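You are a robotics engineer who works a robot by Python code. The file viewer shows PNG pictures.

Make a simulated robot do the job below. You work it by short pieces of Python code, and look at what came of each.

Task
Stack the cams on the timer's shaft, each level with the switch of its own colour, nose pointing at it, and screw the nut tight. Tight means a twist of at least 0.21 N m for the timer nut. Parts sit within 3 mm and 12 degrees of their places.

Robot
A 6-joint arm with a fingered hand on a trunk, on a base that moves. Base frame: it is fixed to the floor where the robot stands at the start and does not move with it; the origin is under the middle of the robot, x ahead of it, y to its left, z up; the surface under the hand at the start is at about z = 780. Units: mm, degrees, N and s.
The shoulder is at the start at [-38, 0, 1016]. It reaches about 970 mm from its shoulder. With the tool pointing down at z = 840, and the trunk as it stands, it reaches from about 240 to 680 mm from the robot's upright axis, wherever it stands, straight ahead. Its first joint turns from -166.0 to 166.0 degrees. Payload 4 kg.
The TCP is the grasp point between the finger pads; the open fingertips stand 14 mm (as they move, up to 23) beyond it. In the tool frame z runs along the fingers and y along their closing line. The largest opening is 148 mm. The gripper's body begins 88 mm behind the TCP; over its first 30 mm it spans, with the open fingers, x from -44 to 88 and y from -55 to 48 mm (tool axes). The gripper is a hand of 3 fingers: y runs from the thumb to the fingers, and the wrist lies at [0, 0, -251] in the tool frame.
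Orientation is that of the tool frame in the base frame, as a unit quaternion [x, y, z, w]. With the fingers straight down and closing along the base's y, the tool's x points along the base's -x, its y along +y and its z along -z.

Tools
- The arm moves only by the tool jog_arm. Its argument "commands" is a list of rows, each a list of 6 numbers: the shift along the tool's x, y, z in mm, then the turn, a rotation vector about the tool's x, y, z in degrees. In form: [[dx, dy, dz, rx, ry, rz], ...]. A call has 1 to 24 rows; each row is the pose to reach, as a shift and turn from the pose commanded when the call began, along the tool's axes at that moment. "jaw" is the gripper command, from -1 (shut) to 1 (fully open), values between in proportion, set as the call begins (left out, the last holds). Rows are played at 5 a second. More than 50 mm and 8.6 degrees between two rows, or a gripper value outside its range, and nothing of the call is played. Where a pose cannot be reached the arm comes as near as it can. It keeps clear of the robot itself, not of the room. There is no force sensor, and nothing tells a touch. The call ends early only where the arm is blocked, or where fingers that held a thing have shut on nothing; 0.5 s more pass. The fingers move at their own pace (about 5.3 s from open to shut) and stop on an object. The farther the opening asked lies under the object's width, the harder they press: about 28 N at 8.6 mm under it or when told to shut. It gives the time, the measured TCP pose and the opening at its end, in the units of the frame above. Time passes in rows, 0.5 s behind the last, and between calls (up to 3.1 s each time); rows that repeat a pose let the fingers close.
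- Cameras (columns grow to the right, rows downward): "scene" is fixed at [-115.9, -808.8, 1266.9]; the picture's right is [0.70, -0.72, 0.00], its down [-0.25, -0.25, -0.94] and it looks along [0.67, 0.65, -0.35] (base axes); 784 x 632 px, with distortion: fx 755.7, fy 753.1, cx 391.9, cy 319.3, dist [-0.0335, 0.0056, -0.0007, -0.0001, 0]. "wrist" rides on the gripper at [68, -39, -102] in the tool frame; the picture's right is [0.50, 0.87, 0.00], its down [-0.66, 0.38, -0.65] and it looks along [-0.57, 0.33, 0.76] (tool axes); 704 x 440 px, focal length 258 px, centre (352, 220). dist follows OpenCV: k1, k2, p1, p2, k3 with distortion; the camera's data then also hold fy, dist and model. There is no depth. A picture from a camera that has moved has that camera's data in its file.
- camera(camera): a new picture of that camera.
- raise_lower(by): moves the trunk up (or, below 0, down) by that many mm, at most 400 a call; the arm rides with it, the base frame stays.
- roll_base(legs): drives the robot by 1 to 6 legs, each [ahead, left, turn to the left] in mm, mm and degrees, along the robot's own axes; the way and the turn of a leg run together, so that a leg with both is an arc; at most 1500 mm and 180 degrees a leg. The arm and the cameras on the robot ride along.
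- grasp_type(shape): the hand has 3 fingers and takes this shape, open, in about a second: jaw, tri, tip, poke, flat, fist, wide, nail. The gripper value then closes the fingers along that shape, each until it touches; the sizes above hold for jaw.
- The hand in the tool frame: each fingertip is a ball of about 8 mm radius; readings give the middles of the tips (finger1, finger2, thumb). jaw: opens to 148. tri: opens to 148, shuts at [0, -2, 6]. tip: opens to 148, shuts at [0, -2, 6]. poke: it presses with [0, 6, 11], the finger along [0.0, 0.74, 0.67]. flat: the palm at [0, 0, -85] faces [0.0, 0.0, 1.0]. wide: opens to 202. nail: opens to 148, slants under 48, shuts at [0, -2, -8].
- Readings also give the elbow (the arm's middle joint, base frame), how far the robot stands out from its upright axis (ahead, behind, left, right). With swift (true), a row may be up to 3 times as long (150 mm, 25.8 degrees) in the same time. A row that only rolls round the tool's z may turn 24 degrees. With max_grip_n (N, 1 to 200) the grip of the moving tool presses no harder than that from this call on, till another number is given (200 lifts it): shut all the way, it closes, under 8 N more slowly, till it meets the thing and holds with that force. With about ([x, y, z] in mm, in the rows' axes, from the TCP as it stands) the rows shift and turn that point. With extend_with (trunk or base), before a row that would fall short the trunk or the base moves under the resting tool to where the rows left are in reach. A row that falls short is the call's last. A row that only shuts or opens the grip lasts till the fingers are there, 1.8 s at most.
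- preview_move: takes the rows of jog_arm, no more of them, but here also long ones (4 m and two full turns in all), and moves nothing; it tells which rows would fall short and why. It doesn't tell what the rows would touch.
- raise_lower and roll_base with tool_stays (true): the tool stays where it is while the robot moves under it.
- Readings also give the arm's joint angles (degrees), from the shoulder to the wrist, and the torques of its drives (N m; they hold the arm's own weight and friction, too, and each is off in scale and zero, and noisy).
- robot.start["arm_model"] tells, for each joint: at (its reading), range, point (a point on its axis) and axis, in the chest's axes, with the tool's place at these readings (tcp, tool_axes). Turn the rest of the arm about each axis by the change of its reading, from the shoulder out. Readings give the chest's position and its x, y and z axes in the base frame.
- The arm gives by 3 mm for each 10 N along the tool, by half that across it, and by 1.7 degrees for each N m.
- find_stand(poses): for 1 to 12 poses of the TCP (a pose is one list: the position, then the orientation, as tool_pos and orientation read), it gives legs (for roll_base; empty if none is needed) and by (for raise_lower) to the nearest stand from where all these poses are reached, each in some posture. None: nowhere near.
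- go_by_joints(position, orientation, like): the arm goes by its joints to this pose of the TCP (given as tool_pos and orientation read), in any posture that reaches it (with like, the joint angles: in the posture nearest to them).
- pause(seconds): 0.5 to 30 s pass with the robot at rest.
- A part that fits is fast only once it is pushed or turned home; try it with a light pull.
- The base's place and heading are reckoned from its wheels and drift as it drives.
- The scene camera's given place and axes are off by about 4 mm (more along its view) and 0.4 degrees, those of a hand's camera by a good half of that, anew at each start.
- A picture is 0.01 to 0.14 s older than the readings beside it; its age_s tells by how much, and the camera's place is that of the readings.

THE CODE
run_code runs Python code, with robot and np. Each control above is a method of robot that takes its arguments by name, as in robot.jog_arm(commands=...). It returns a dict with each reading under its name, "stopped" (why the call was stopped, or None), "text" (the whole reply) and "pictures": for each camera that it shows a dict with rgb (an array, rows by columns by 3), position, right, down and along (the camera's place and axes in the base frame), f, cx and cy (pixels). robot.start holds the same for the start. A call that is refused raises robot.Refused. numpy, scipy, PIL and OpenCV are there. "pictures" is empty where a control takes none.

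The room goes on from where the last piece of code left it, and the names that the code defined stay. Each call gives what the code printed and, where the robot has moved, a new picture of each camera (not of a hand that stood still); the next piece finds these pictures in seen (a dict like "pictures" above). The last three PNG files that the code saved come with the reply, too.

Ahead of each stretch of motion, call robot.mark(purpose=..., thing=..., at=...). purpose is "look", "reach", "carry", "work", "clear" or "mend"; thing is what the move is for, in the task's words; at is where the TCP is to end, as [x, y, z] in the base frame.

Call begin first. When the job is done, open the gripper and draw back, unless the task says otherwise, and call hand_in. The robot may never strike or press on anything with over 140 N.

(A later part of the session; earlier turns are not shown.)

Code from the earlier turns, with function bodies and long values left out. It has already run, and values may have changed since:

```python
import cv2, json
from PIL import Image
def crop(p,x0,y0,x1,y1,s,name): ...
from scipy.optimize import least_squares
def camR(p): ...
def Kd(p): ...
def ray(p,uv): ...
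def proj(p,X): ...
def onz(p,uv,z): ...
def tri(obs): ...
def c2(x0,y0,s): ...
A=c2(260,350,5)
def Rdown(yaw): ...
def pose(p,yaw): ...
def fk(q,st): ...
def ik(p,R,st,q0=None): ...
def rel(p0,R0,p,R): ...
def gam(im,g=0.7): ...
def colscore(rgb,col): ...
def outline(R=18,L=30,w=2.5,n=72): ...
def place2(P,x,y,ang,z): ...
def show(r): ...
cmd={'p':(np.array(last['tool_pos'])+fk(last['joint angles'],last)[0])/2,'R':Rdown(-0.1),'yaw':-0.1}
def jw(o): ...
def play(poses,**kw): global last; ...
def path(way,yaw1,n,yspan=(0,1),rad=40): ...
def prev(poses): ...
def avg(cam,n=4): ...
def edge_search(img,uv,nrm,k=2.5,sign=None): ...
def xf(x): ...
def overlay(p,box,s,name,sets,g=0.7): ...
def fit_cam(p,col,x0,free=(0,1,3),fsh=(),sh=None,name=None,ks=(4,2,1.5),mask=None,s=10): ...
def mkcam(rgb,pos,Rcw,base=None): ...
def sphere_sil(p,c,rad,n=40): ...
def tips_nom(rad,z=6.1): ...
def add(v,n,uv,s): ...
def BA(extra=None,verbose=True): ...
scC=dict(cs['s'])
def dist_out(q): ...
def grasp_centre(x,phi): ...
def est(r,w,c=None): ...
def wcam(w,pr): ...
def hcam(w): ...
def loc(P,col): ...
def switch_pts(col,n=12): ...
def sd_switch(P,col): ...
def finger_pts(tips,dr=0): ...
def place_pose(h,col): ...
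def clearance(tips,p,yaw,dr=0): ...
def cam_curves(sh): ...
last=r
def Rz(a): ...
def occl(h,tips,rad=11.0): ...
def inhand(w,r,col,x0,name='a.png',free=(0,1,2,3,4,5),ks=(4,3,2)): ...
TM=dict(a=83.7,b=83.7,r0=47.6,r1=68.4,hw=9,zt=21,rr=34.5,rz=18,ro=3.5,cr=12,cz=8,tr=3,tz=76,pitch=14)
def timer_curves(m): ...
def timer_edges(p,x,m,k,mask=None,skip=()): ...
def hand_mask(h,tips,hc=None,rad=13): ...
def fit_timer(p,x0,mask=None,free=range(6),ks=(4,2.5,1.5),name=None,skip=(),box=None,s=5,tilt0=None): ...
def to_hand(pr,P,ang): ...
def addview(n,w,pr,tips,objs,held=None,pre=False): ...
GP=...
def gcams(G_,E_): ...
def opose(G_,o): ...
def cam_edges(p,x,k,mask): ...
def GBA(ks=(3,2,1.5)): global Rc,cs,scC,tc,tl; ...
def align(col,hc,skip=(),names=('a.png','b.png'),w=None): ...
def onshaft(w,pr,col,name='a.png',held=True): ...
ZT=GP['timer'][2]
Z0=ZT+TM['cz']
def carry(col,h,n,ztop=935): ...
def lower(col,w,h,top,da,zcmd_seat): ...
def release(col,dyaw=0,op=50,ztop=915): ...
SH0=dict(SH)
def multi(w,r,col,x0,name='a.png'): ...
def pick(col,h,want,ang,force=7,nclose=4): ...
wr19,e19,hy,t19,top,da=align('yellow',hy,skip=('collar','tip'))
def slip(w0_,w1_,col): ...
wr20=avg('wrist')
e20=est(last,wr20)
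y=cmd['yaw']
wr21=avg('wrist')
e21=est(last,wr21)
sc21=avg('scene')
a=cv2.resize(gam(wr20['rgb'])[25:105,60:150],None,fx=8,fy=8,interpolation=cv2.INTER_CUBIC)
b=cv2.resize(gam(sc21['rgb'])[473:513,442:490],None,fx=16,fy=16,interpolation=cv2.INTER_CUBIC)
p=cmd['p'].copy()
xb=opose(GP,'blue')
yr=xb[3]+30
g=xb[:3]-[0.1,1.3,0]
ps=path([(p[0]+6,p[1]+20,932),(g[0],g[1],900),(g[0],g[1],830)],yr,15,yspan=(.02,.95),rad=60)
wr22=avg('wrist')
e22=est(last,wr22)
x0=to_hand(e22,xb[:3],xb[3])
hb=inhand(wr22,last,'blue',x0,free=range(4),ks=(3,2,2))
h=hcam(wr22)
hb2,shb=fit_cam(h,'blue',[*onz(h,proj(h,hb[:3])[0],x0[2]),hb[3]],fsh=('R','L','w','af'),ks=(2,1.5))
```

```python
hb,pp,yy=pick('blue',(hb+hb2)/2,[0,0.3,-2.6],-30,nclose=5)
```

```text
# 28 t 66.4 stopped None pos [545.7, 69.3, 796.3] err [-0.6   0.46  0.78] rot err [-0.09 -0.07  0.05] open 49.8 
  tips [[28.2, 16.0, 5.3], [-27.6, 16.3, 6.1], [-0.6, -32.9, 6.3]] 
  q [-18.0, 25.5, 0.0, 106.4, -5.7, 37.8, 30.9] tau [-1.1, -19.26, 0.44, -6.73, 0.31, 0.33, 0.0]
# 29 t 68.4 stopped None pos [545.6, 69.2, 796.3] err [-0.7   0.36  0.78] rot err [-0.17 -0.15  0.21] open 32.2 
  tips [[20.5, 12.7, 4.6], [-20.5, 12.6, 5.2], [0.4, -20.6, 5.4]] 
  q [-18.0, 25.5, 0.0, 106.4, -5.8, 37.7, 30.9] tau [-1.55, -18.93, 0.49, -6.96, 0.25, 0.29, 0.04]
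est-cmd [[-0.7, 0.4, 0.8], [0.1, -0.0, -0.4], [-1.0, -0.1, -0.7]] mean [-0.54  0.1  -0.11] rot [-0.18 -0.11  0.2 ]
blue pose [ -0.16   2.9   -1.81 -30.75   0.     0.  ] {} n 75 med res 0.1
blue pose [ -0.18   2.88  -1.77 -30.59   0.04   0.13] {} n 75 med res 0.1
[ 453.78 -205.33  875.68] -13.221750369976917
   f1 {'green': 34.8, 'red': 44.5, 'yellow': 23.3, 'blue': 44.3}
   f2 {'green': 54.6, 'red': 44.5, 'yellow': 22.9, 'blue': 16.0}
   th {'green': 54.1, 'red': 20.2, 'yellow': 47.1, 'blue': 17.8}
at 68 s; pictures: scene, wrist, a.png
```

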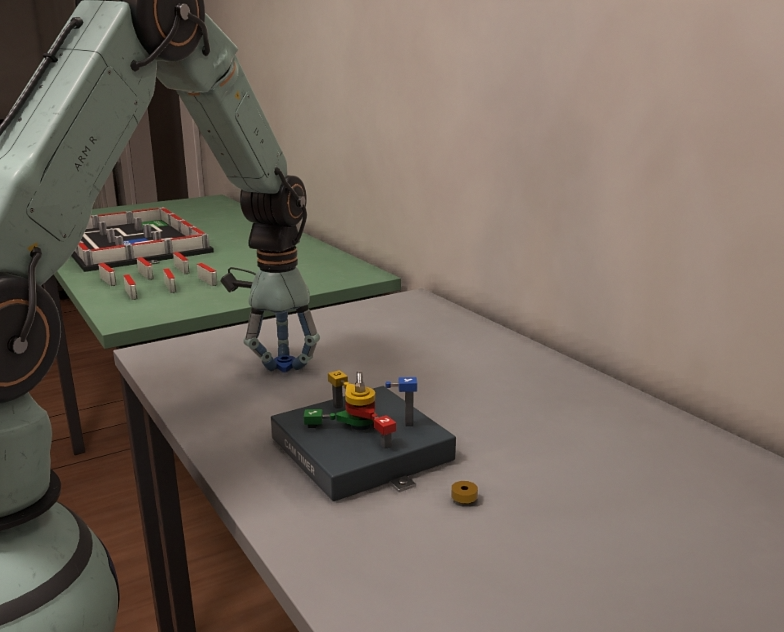

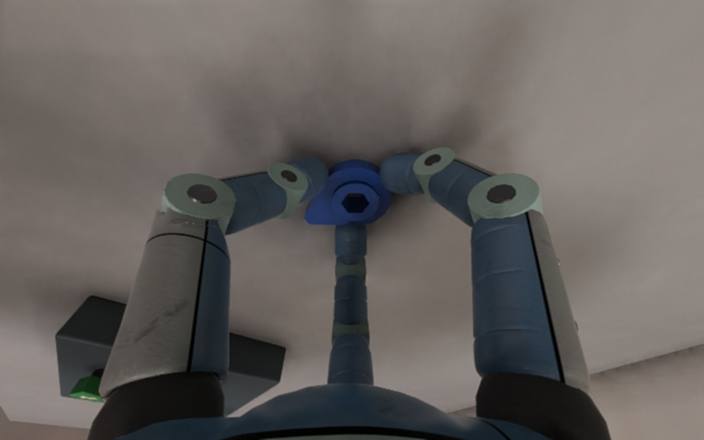

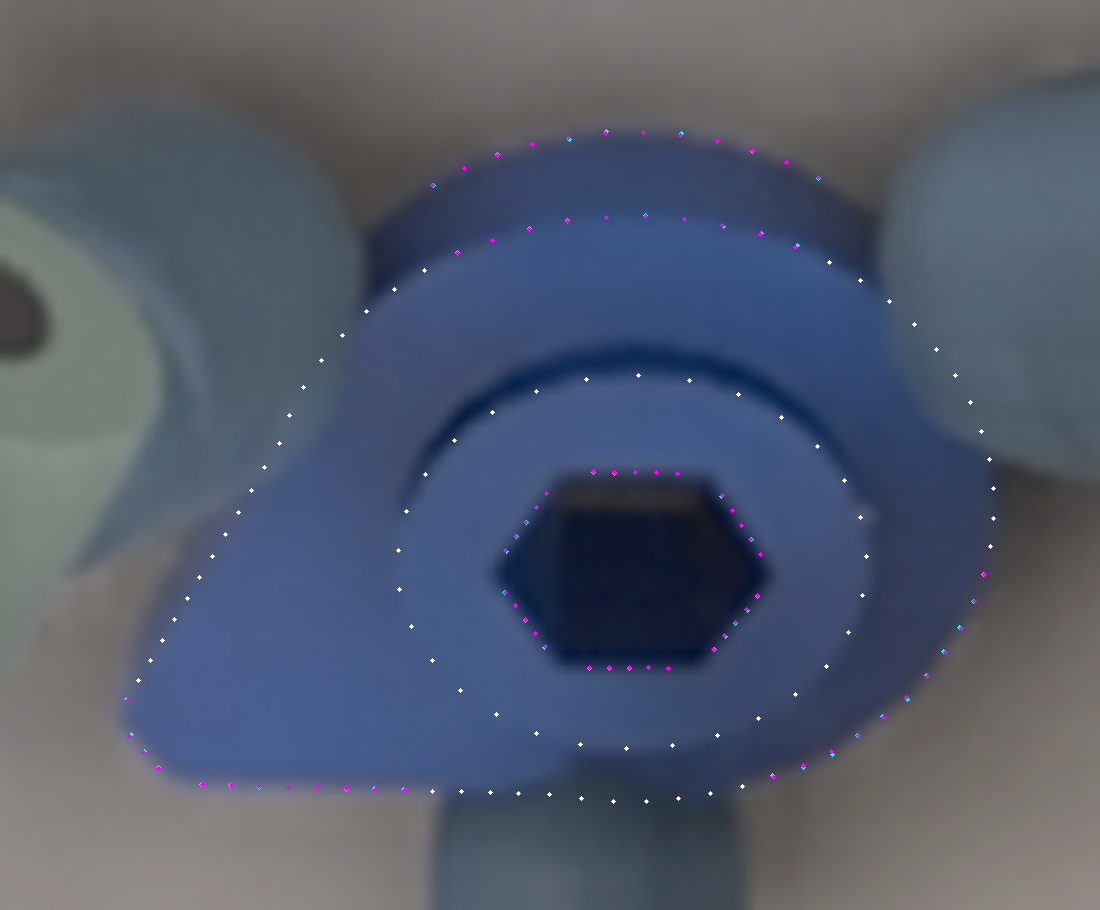

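```python
def carry(col,h,n,ztop=935):
    pp,yy=place_pose(h,col);p=cmd['p'].copy();tgt=np.array([pp[0]+.2,pp[1]+.5,ZT+76+8+14-h[2]])
    ps=path([[p[0],p[1],ztop-20],(tgt[0],tgt[1],ztop),tgt],yy,n,yspan=(.03,.97),rad=50)
    robot.mark(purpose='carry',thing=col+' cam',at=list(map(float,pp)))
    play(ps)
carry('blue',hb,17)
wr23,e23,hb,t23,top,da=align('blue',hb,skip=('collar','tip'))
crop(gam(avg('scene')['rgb']),300,310,425,430,8,'c.png')
```

```text
max step 26.8 6.0
# 30 t 72.2 stopped None pos [454.3, -204.7, 910.1] err [ 0.32  0.13 -0.91] rot err [ 0.23 -0.03 -0.22] open 32.1 
  tips [[20.7, 13.6, 5.1], [-20.5, 12.6, 5.2], [0.3, -21.2, 5.8]] 
  q [20.4, 2.6, 0.0, 120.6, 5.6, 46.7, -100.5] tau [-0.38, -13.48, 0.42, -7.4, 0.12, 0.32, 0.13]
est-cmd [[0.3, 0.1, -0.9], [-0.3, 0.6, -0.3], [-2.0, 0.5, -0.5]] mean [-0.65  0.41 -0.57] rot [ 0.23 -0.03 -0.2 ]
blue pose [ -0.17   3.07  -1.94 -31.45   0.     0.  ] {} n 71 med res 0.14
blue pose [ -0.02   3.16  -2.24 -31.4    0.43  -0.37] {} n 70 med res 0.13
pred [  0.51   1.7  -99.21  -0.39  -0.23  -0.02]
timer pose [  0.24   2.9  -99.55  -0.42  -0.23  -0.02] n 81 med 0.19
timer pose [  0.22   2.87 -99.6   -0.42  -0.2    0.04] n 81 med 0.1
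HOLE rel shaft: top [-0.31  0.02] bottom [-0.18  0.15] cam bottom over timer top 83.36 over seat 34.15 angle err -0.98 tilt [-0.54 -0.51]
at 72 s; pictures: scene, wrist, a.png, b.png, c.png
```

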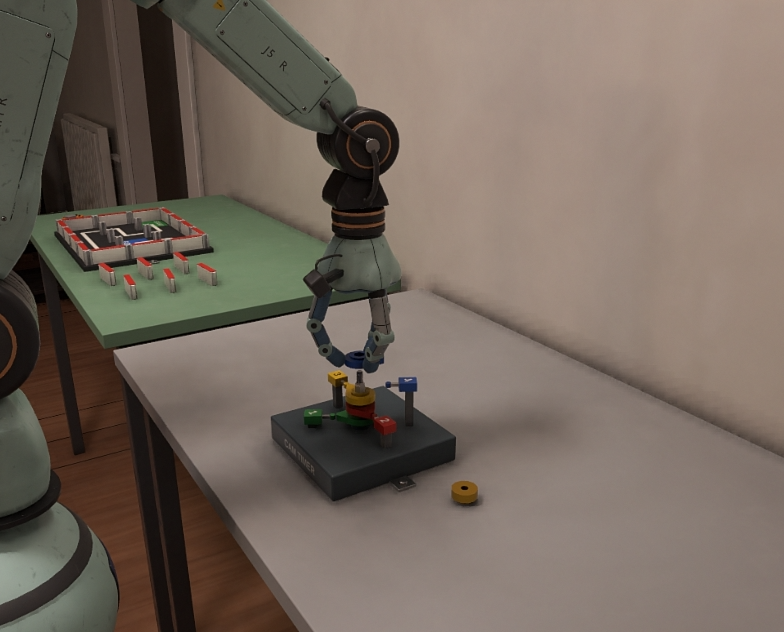

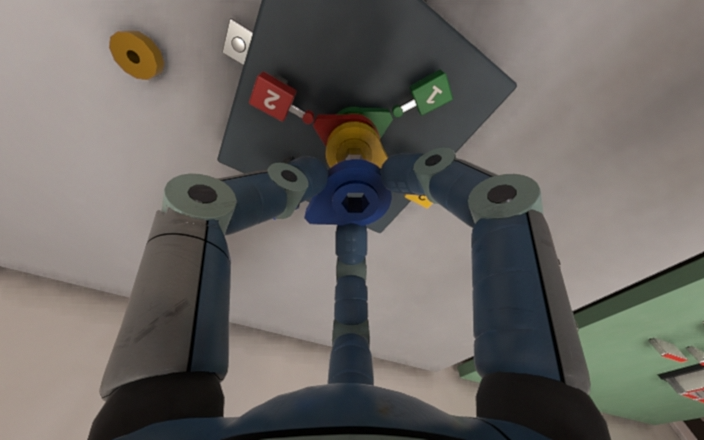

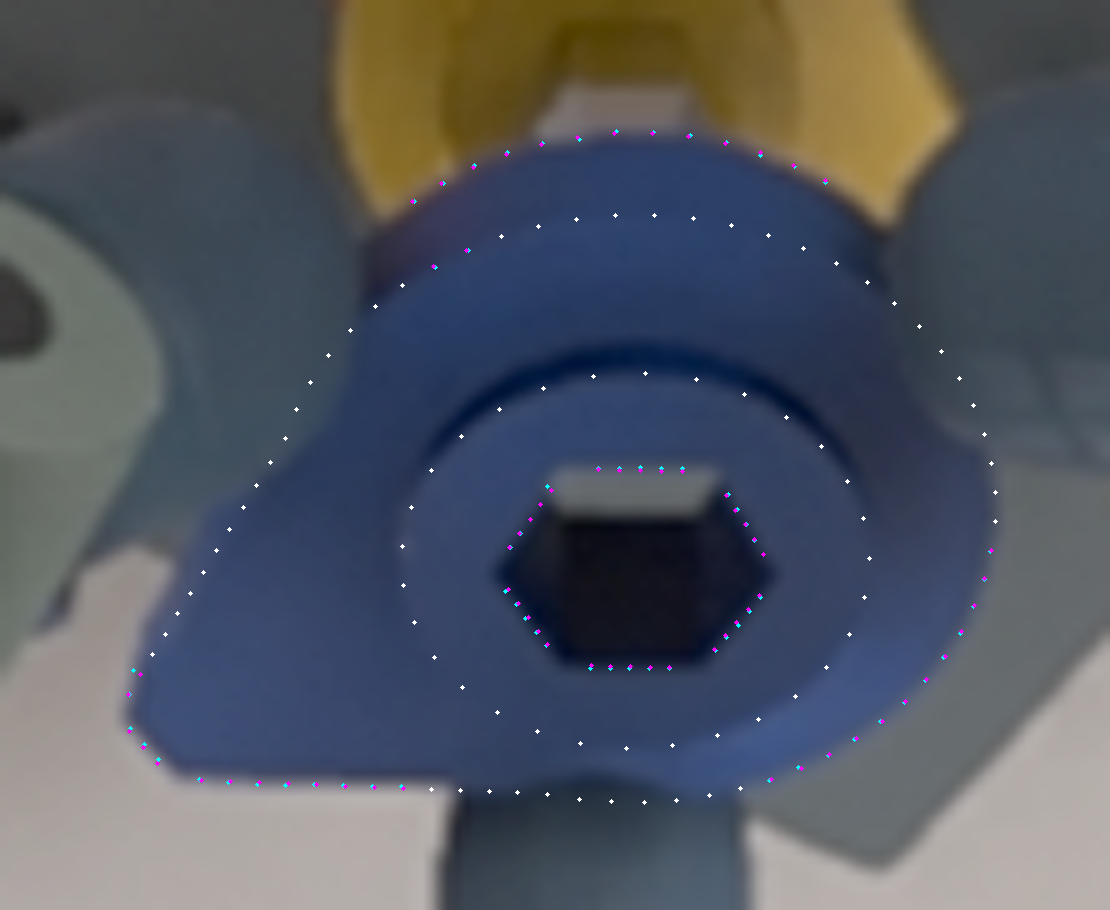

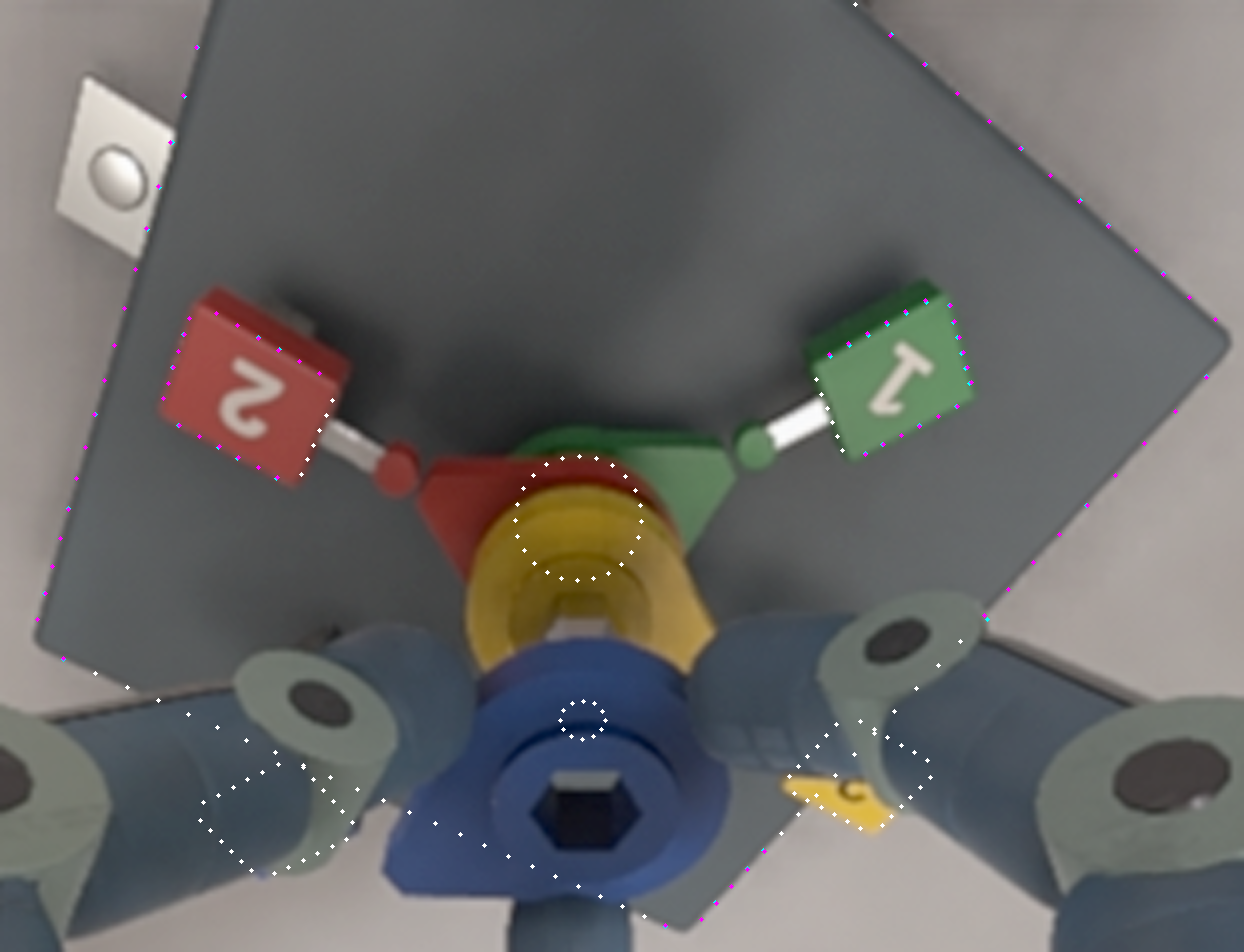

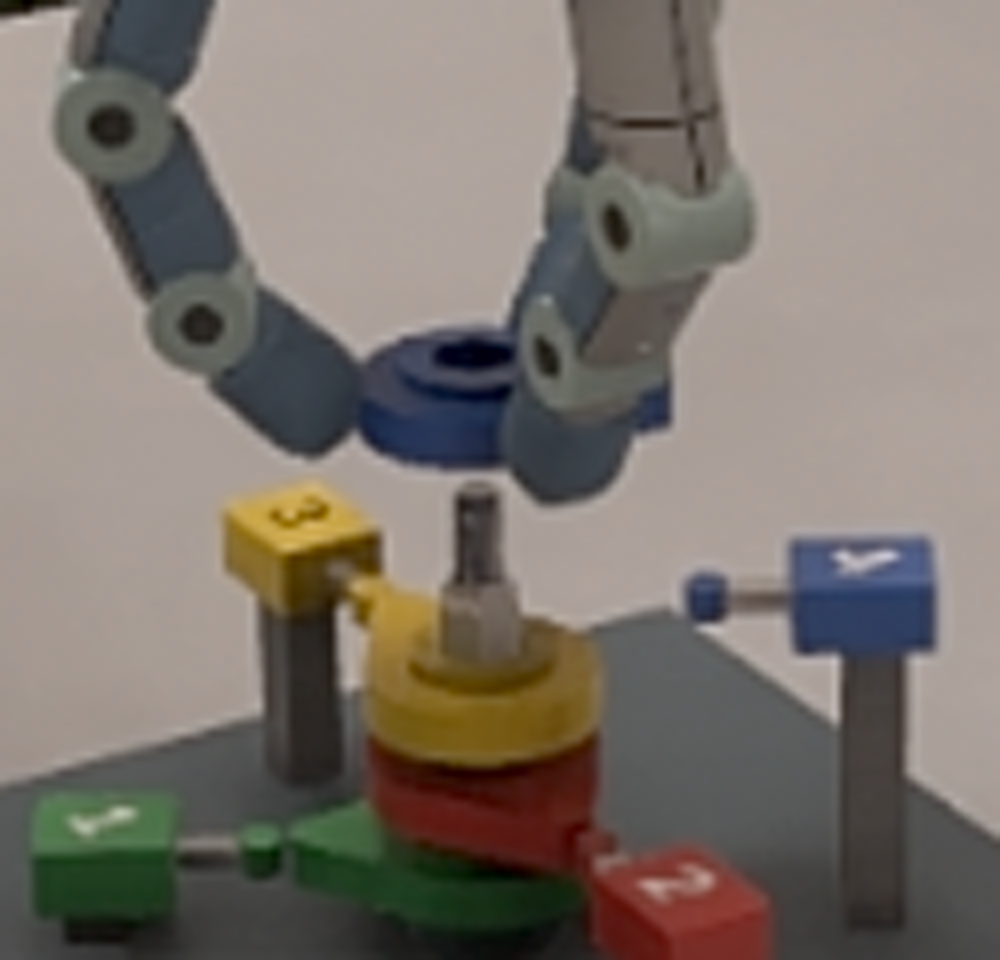

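```python
p=cmd['p']+[0.3,0,0];y=cmd['yaw']+0.8
r=play([(p+[0,0,-d],y) for d in (5,12,19,23,26,29,32,35.4)])
wr24=avg('wrist');e24=est(last,wr24);t24=onshaft(wr24,e24,'blue')
sc24=avg('scene')
crop(gam(sc24['rgb']),295,335,430,455,8,'c.png')
```

```text
# 31 t 74.1 stopped None pos [454.9, -204.3, 875.4] err [ 0.62  0.53 -0.21] rot err [ 0.23 -0.02  0.02] open 32.3 
  tips [[20.7, 13.6, 5.1], [-20.5, 12.6, 5.2], [0.3, -21.2, 5.8]] 
  q [20.0, 6.3, 0.0, 122.5, 6.0, 41.0, -101.8] tau [0.07, -13.52, 0.8, -6.37, 0.28, 0.25, 0.0]
est-cmd [[0.6, 0.5, -0.2], [0.4, 0.1, 0.5], [-0.6, -0.3, 1.2]] mean [0.16 0.11 0.51] rot [ 0.21 -0.04  0.05]
timer pose [ -0.65   2.83 -64.62  -1.34  -0.21  -0.01] n 117 med 0.19
seat in hand [ -0.66   3.07  -1.41 328.66  -0.21  -0.01]
at 74 s; pictures: scene, wrist, a.png, c.png
```

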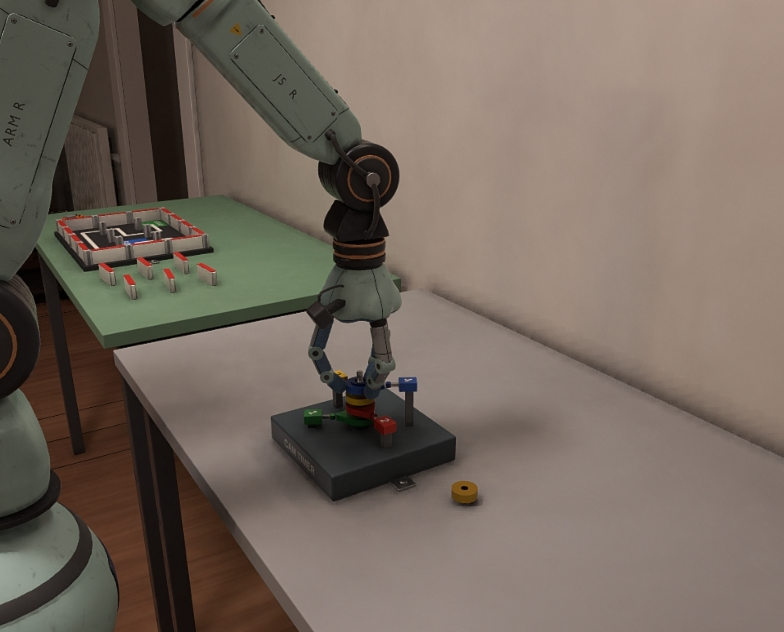

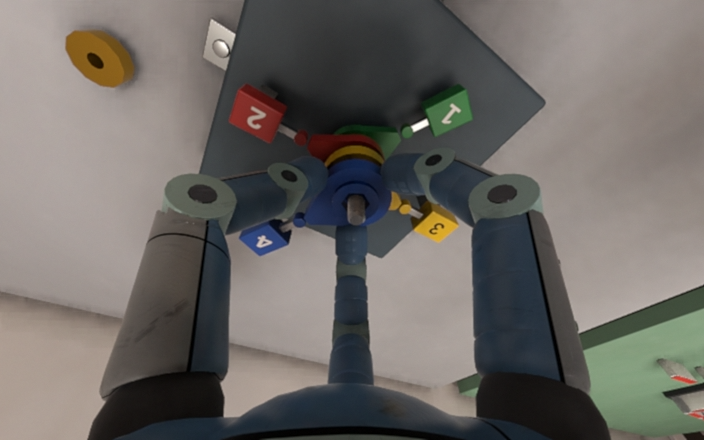

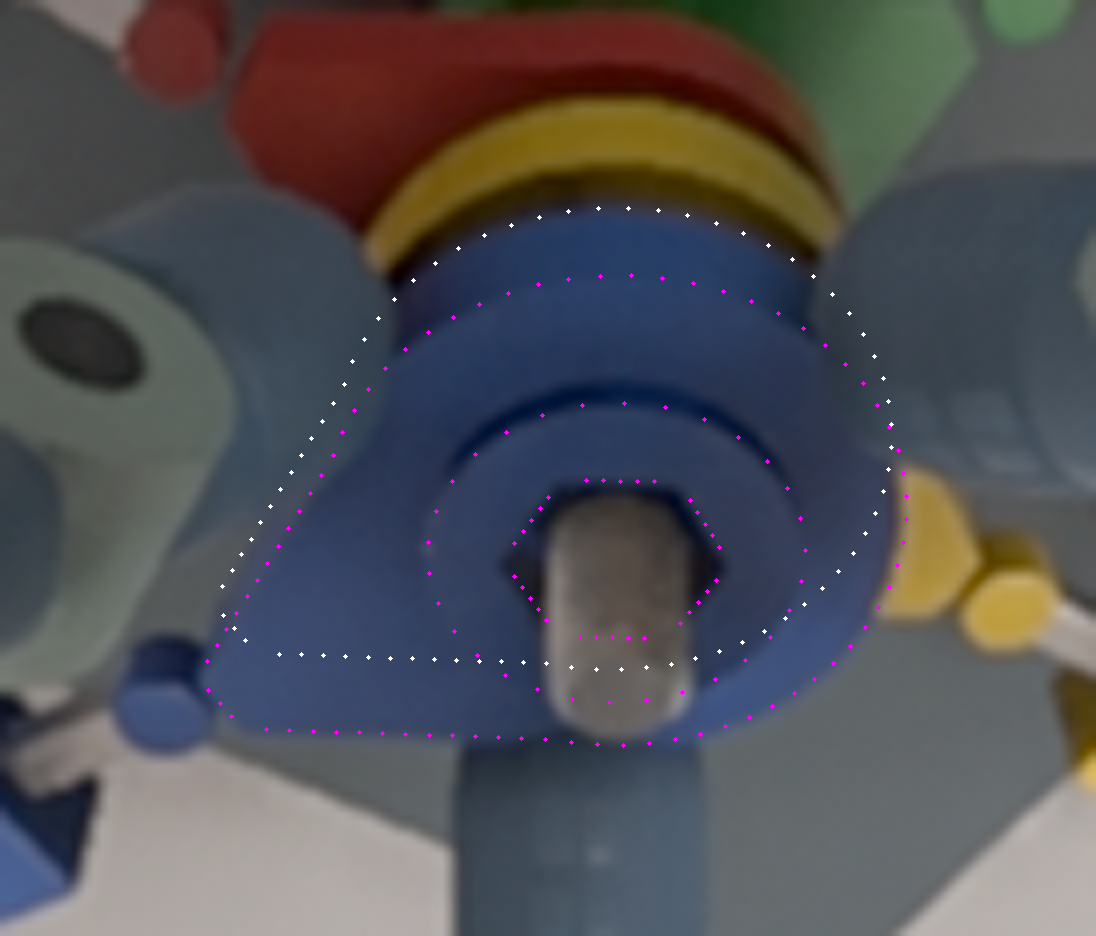

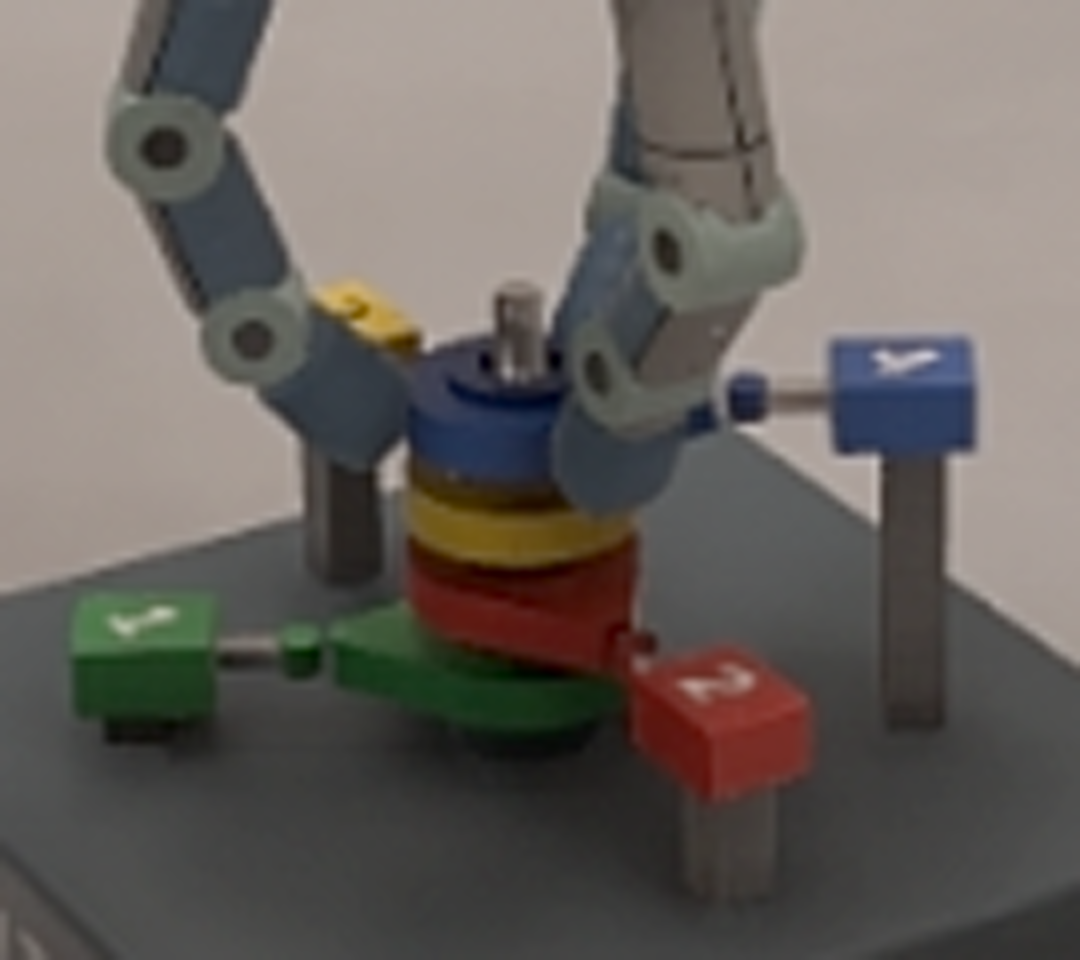

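```python
NM=dict(ap=14.5,t=10,hr=4.1)
def nut_curves(m):
    P=[];T=[];lab=[]
    for k in range(12):
        a=np.radians(30*k);nn=np.array([np.cos(a),np.sin(a),0]);t=np.array([-np.sin(a),np.cos(a),0])
        for f in (-2.7,-.9,.9,2.7):
            P+=[nn*m['ap']+t*f,nn*m['ap']+t*f-[0,0,m['t']]];T+=[t,t];lab+=['o','b']
    for a in np.linspace(0,2*np.pi,20,endpoint=False): P.append([m['hr']*np.cos(a),m['hr']*np.sin(a),0]);T.append([-np.sin(a),np.cos(a),0]);lab.append('h')
    return np.array(P,float),np.array(T,float),np.array(lab)
def fit_nut(views,x0,free=range(4),fsh=(),ks=(3,2,1.5),name=None,skip=(),quiet=False,s=10):
    x=np.array(list(x0)+[0,0],float)[:6];m=dict(NM);free=list(free)
    for k in ks:
        P,T,lab=nut_curves(m);Rm=xf(x);Xw=Rm.apply(P)+x[:3];N=Rm.apply(np.cross(T,[0,0,1]));M=[]
        for p,mask in views:
            uv=proj(p,Xw);t=proj(p,Xw+.1*Rm.apply(T))-uv;t/=np.linalg.norm(t,axis=1)[:,None];n=np.c_[t[:,1],-t[:,0]]
            facing=((p['position']-Xw)*N).sum(1)>0;wdt=np.abs(((proj(p,Xw+[0,0,m['t']])-uv)*n).sum(1))
            use=((lab=='h')|((lab=='o')&(~facing|(wdt>3)))|((lab=='b')&facing&(wdt>3)))&~np.isin(lab,skip)
            if mask: use&=mask(Xw,uv,lab)
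            e,mm,ok=edge_search(p['rgb'].astype(float),uv,n,k);M.append((p,e,n,use&ok&(mm>5)))
        def res(z):
            xx=x.copy();xx[free]=z[:len(free)];m2=dict(m);m2.update(zip(fsh,z[len(free):]));Q=xf(xx).apply(nut_curves(m2)[0] if fsh else P)+xx[:3]
            return np.concatenate([((proj(p,Q)-e)*n).sum(1)[u] for p,e,n,u in M])
        o=least_squares(res,np.r_[x[free],[m[f] for f in fsh]],loss='soft_l1',f_scale=.25);x[free]=o.x[:len(free)];m.update(zip(fsh,o.x[len(free):]))
    if not quiet: print('nut',x,{f:round(float(m[f]),2) for f in fsh},len(o.fun),np.median(np.abs(o.fun)).round(2))
    if name:
        p,e,n,u=M[0];uv=proj(p,xf(x).apply(nut_curves(m)[0])+x[:3])
        overlay(p,[*(uv.min(0)-15),*(uv.max(0)+15)],s,name,[(uv[~u&(lab!='b')],(255,255,255)),(e[u],(0,255,255)),(uv[u],(255,0,255))])
    return x,m,np.mean(np.minimum(np.abs(o.fun),.6))
w24=wcam(wr24,e24);s24=dict(scC);s24['rgb']=sc24['rgb']
c0=tri([(w24,(95,60.5)),(s24,A(1023,689))]);print(c0)
vs=[(w24,None),(wcam(wr20,e20),None),(wcam(wr21,e21),None),(s24,None)]
for a in (0,10,20): xn,m,_=fit_nut(vs[:1],[*onz(w24,(95,60.5),c0[0][2]),a],free=(0,1,3),fsh=('ap','t','hr'),name='a.png')
xn,m,_=fit_nut(vs[::-1],xn,fsh=('ap','t','hr'),name='b.png',s=16)
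```

```text
(array([ 459.  , -365.31,  792.95]), [0.03, 0.03])
nut [ 458.96 -365.24  792.95   10.18    0.      0.  ] {'ap': 14.63, 't': 9.93, 'hr': 4.15} 83 0.11
nut [ 458.95 -365.25  792.95   10.33    0.      0.  ] {'ap': 14.59, 't': 9.95, 'hr': 4.15} 81 0.1
nut [ 458.96 -365.25  792.95   10.61    0.      0.  ] {'ap': 14.59, 't': 9.96, 'hr': 4.15} 83 0.1
nut [ 458.9  -365.3   792.77   10.67    0.      0.  ] {'ap': 14.61, 't': 10.05, 'hr': 4.09} 326 0.2
at 74 s; pictures: a.png, b.png
```

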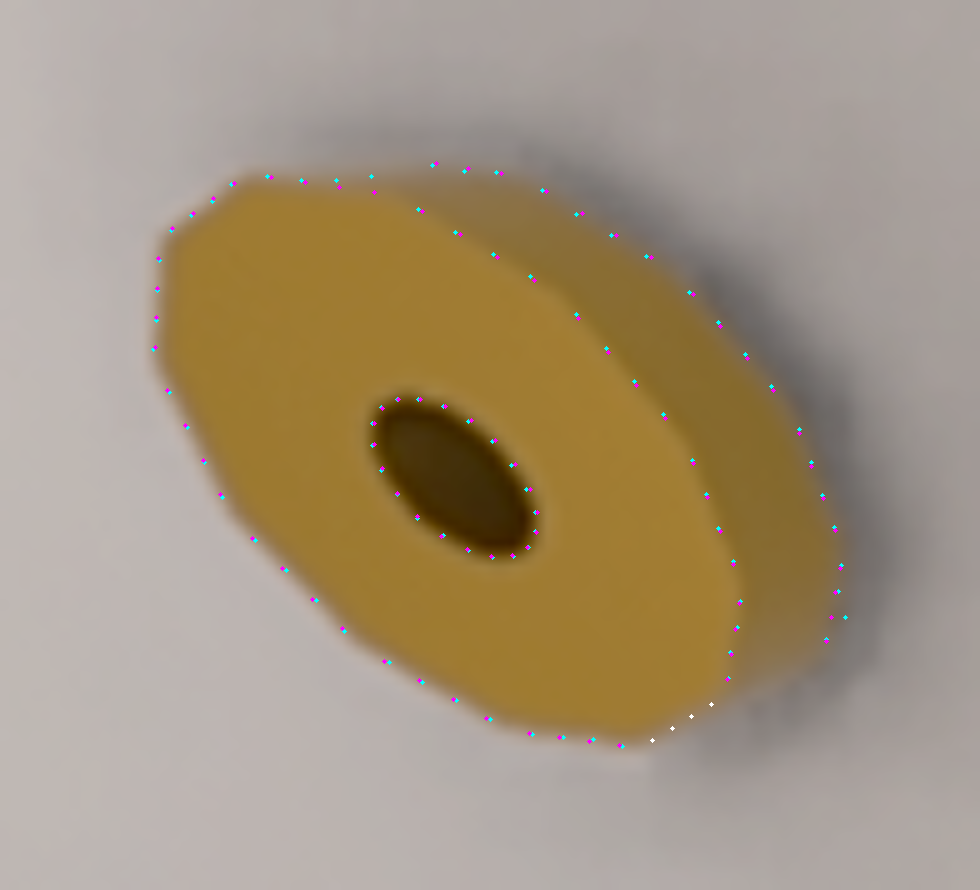

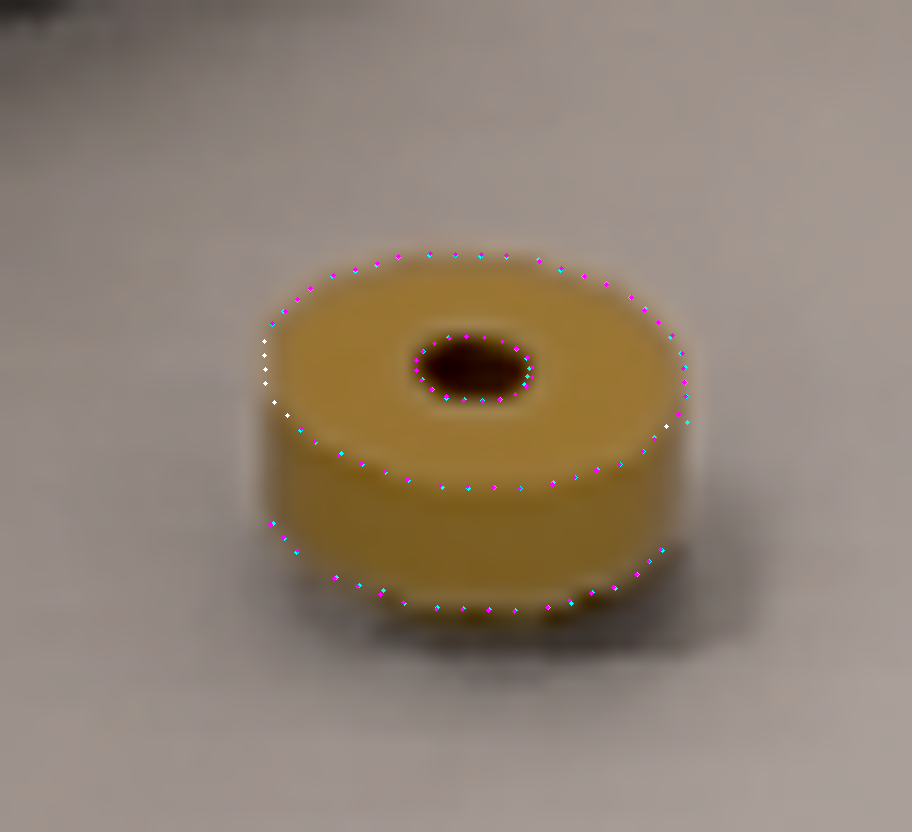

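```python
NM.update(ap=14.6,t=10,hr=4.12)
release('blue',0,op=46,ztop=912)
p=cmd['p'].copy();g=xn[:3]-[0.3,1.0,0]
ps=path([(p[0],p[1]-15,928),(g[0],g[1],925),(g[0],g[1],830)],10.6,11,yspan=(.05,.7),rad=45)
robot.mark(purpose='reach',thing='timer nut',at=[float(g[0]),float(g[1]),795.4])
r=play(ps)
wr25=avg('wrist');e25=est(last,wr25);x0=to_hand(e25,xn[:3],xn[3]);print(np.array(x0))
h=hcam(wr25);hn,m,_=fit_nut([(h,None)],x0,name='a.png')
hn2,m,_=fit_nut([(h,None)],[*onz(h,proj(h,hn[:3])[0],x0[2]-.2),hn[3]],free=(0,1,3),fsh=('ap','t','hr'))
sc25=avg('scene');crop(gam(sc25['rgb']),295,355,430,455,8,'c.png')
```

```text
# 32 t 76.1 stopped None pos [454.4, -204.7, 911.3] err [ 0.12  0.13 -0.7 ] rot err [ 0.23 -0.02  0.13] open 46.3 
  tips [[26.7, 16.3, 5.6], [-26.6, 15.9, 6.3], [-0.1, -30.8, 5.5]] 
  q [20.4, 2.6, 0.0, 120.3, 5.5, 46.9, -101.5] tau [-0.18, -12.89, 0.42, -7.34, 0.24, 0.34, 0.07]
max step 26.6 3.8
# 33 t 78.7 stopped None pos [459.7, -366.0, 828.6] err [ 1.1  0.3 -1.4] rot err [ 0.11  0.01 -0.16] open 46.3 
  tips [[26.7, 16.3, 5.6], [-26.6, 15.9, 6.3], [-0.1, -30.8, 5.5]] 
  q [38.5, 22.3, 0.0, 108.3, 10.7, 41.3, -146.5] tau [1.07, -18.23, 0.7, -6.68, 0.3, 0.17, -0.03]
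est-cmd [[1.1, 0.3, -1.4], [1.3, -0.1, -0.9], [0.4, -1.0, 0.1]] mean [ 0.93 -0.28 -0.71] rot [ 0.21 -0.05 -0.19]
[ -0.44   1.24 -36.53   0.26]
nut [ -2.12   2.82 -34.65   0.49   0.     0.  ] {} 80 0.11
nut [ -1.13   3.45 -36.73   0.65   0.     0.  ] {'ap': 14.86, 't': 9.92, 'hr': 4.04} 78 0.08
at 79 s; pictures: scene, wrist, a.png, c.png
```

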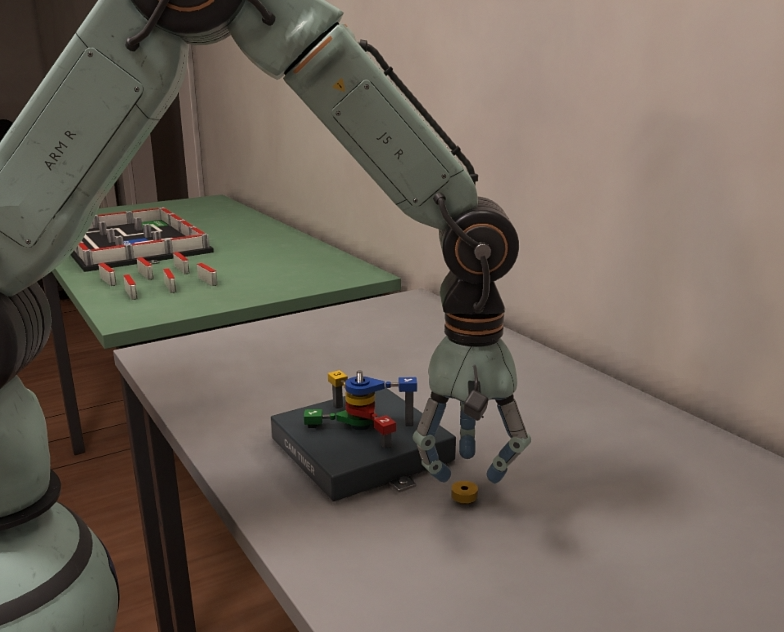

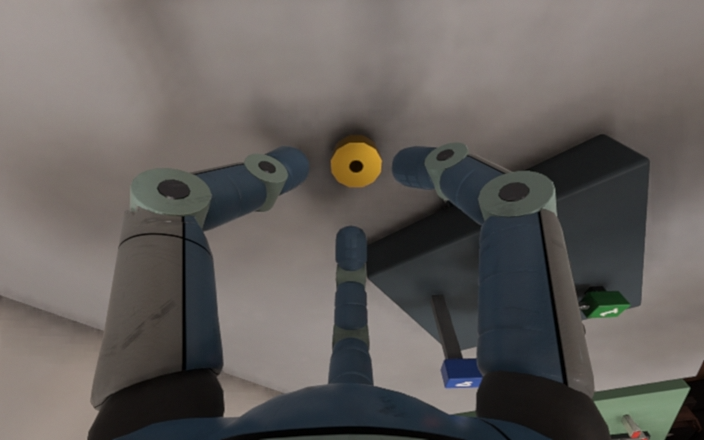

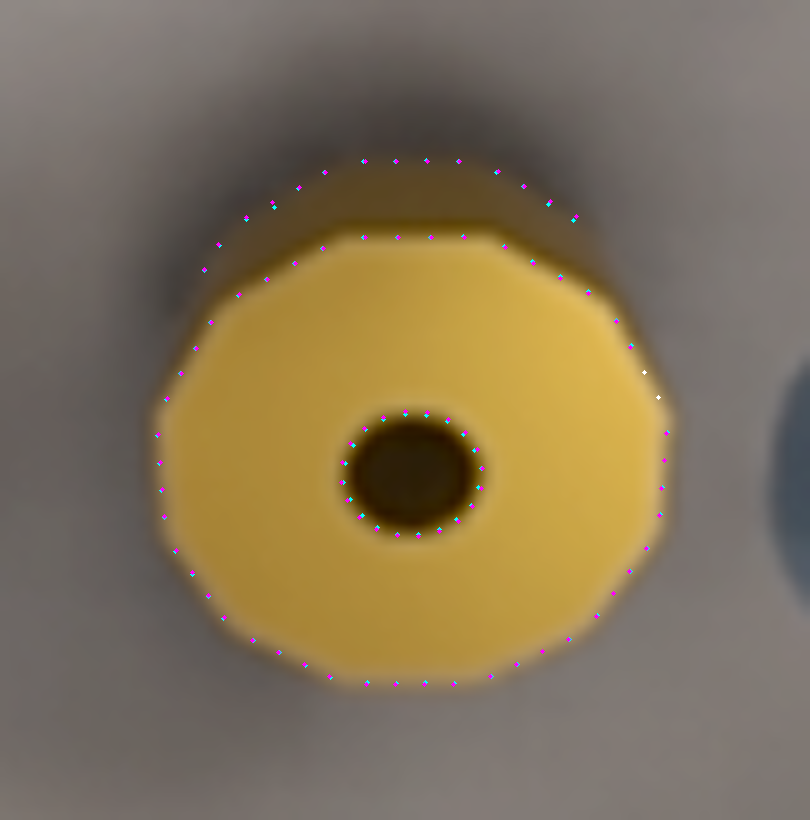

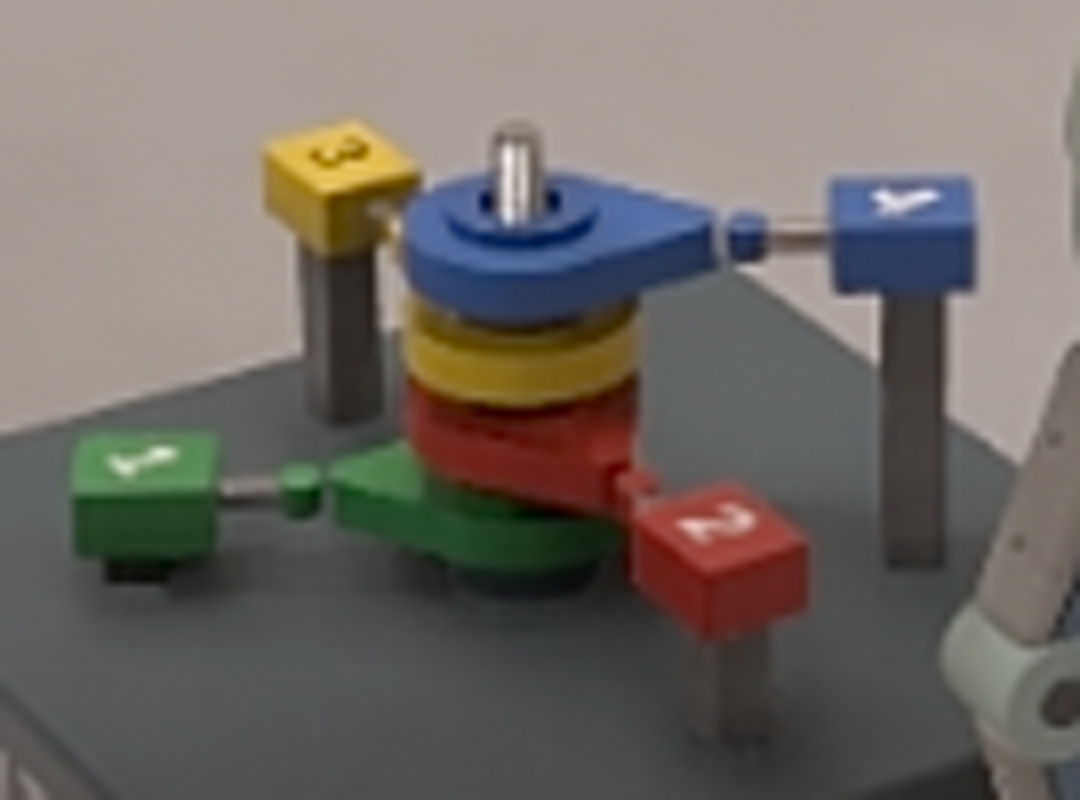

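```python
NM.update(ap=14.72,hr=4.06)
y=cmd['yaw']+0.5;p=cmd['p']+Rz(y).apply([-1.2,2.9,0]);p[2]=795.4
robot.mark(purpose='reach',thing='timer nut',at=list(map(float,p)))
play([(p+[0,0,d],y) for d in (24,12,4,0)])
w=avg('wrist',2);h=hcam(w);hn0,_,_=fit_nut([(h,occl(h,last['fingertips']))],[0,.5,-2.7,0],ks=(4,3,2,1.5))
play([(p,y)]*5,jaw=-1,max_grip_n=10)
wr26=avg('wrist');e26=est(last,wr26)
def nut_in_hand(w,r,x0,name='a.png',skip=(),tilt=True):
    h=hcam(w);vs=[(h,occl(h,r['fingertips']))]
    c=[fit_nut(vs,[x0[0]+dx,x0[1]+dy,x0[2],x0[3]+a],free=(0,1,3),quiet=True,skip=skip) for dx in (-1.5,0,1.5) for dy in (-1.5,0,1.5) for a in (-7,0,7)]
    x=min(c,key=lambda t:t[2])[0]
    x=fit_nut(vs,x,ks=(2,1.5),skip=skip,name=name)[0]
    if tilt: x=fit_nut(vs,x,free=range(6),ks=(1.5,1.5),name=name,skip=skip)[0]
    return x
hn=nut_in_hand(wr26,last,hn0)
```

```text
# 34 t 79.8 stopped None pos [458.1, -362.5, 795.1] err [ 1.24  1.19 -0.3 ] rot err [ 0.24 -0.09  0.04] open 46.6 
  tips [[26.6, 14.9, 5.8], [-26.6, 15.9, 6.3], [-0.1, -30.8, 5.5]] 
  q [37.7, 25.6, 0.0, 109.7, 11.6, 36.7, -147.8] tau [1.04, -18.0, 0.55, -6.32, 0.22, 0.21, 0.11]
nut [-0.76 -0.95 -1.54 -0.44  0.    0.  ] {} 87 0.1
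# 35 t 82.0 stopped None pos [459.1, -362.5, 794.8] err [ 2.24  1.19 -0.6 ] rot err [ 0.14 -0.22  0.04] open 25.0 
  tips [[16.7, 9.6, 6.8], [-16.1, 10.8, 5.5], [0.1, -20.6, 5.6]] 
  q [37.7, 25.6, 0.0, 109.8, 11.7, 36.4, -147.9] tau [1.22, -17.8, 0.23, -5.94, 0.27, 0.34, 0.05]
est-cmd [[2.2, 1.2, -0.6], [1.8, 1.2, -0.7], [-0.4, -0.4, -0.8]] mean [ 1.22  0.67 -0.7 ] rot [ 0.13 -0.17  0.09]
nut [-0.54 -0.89 -0.33  2.4   0.    0.  ] {} 54 0.1
nut [-0.45 -0.86 -0.46  2.62  0.48 -0.21] {} 54 0.1
at 82 s; pictures: scene, wrist, a.png
```

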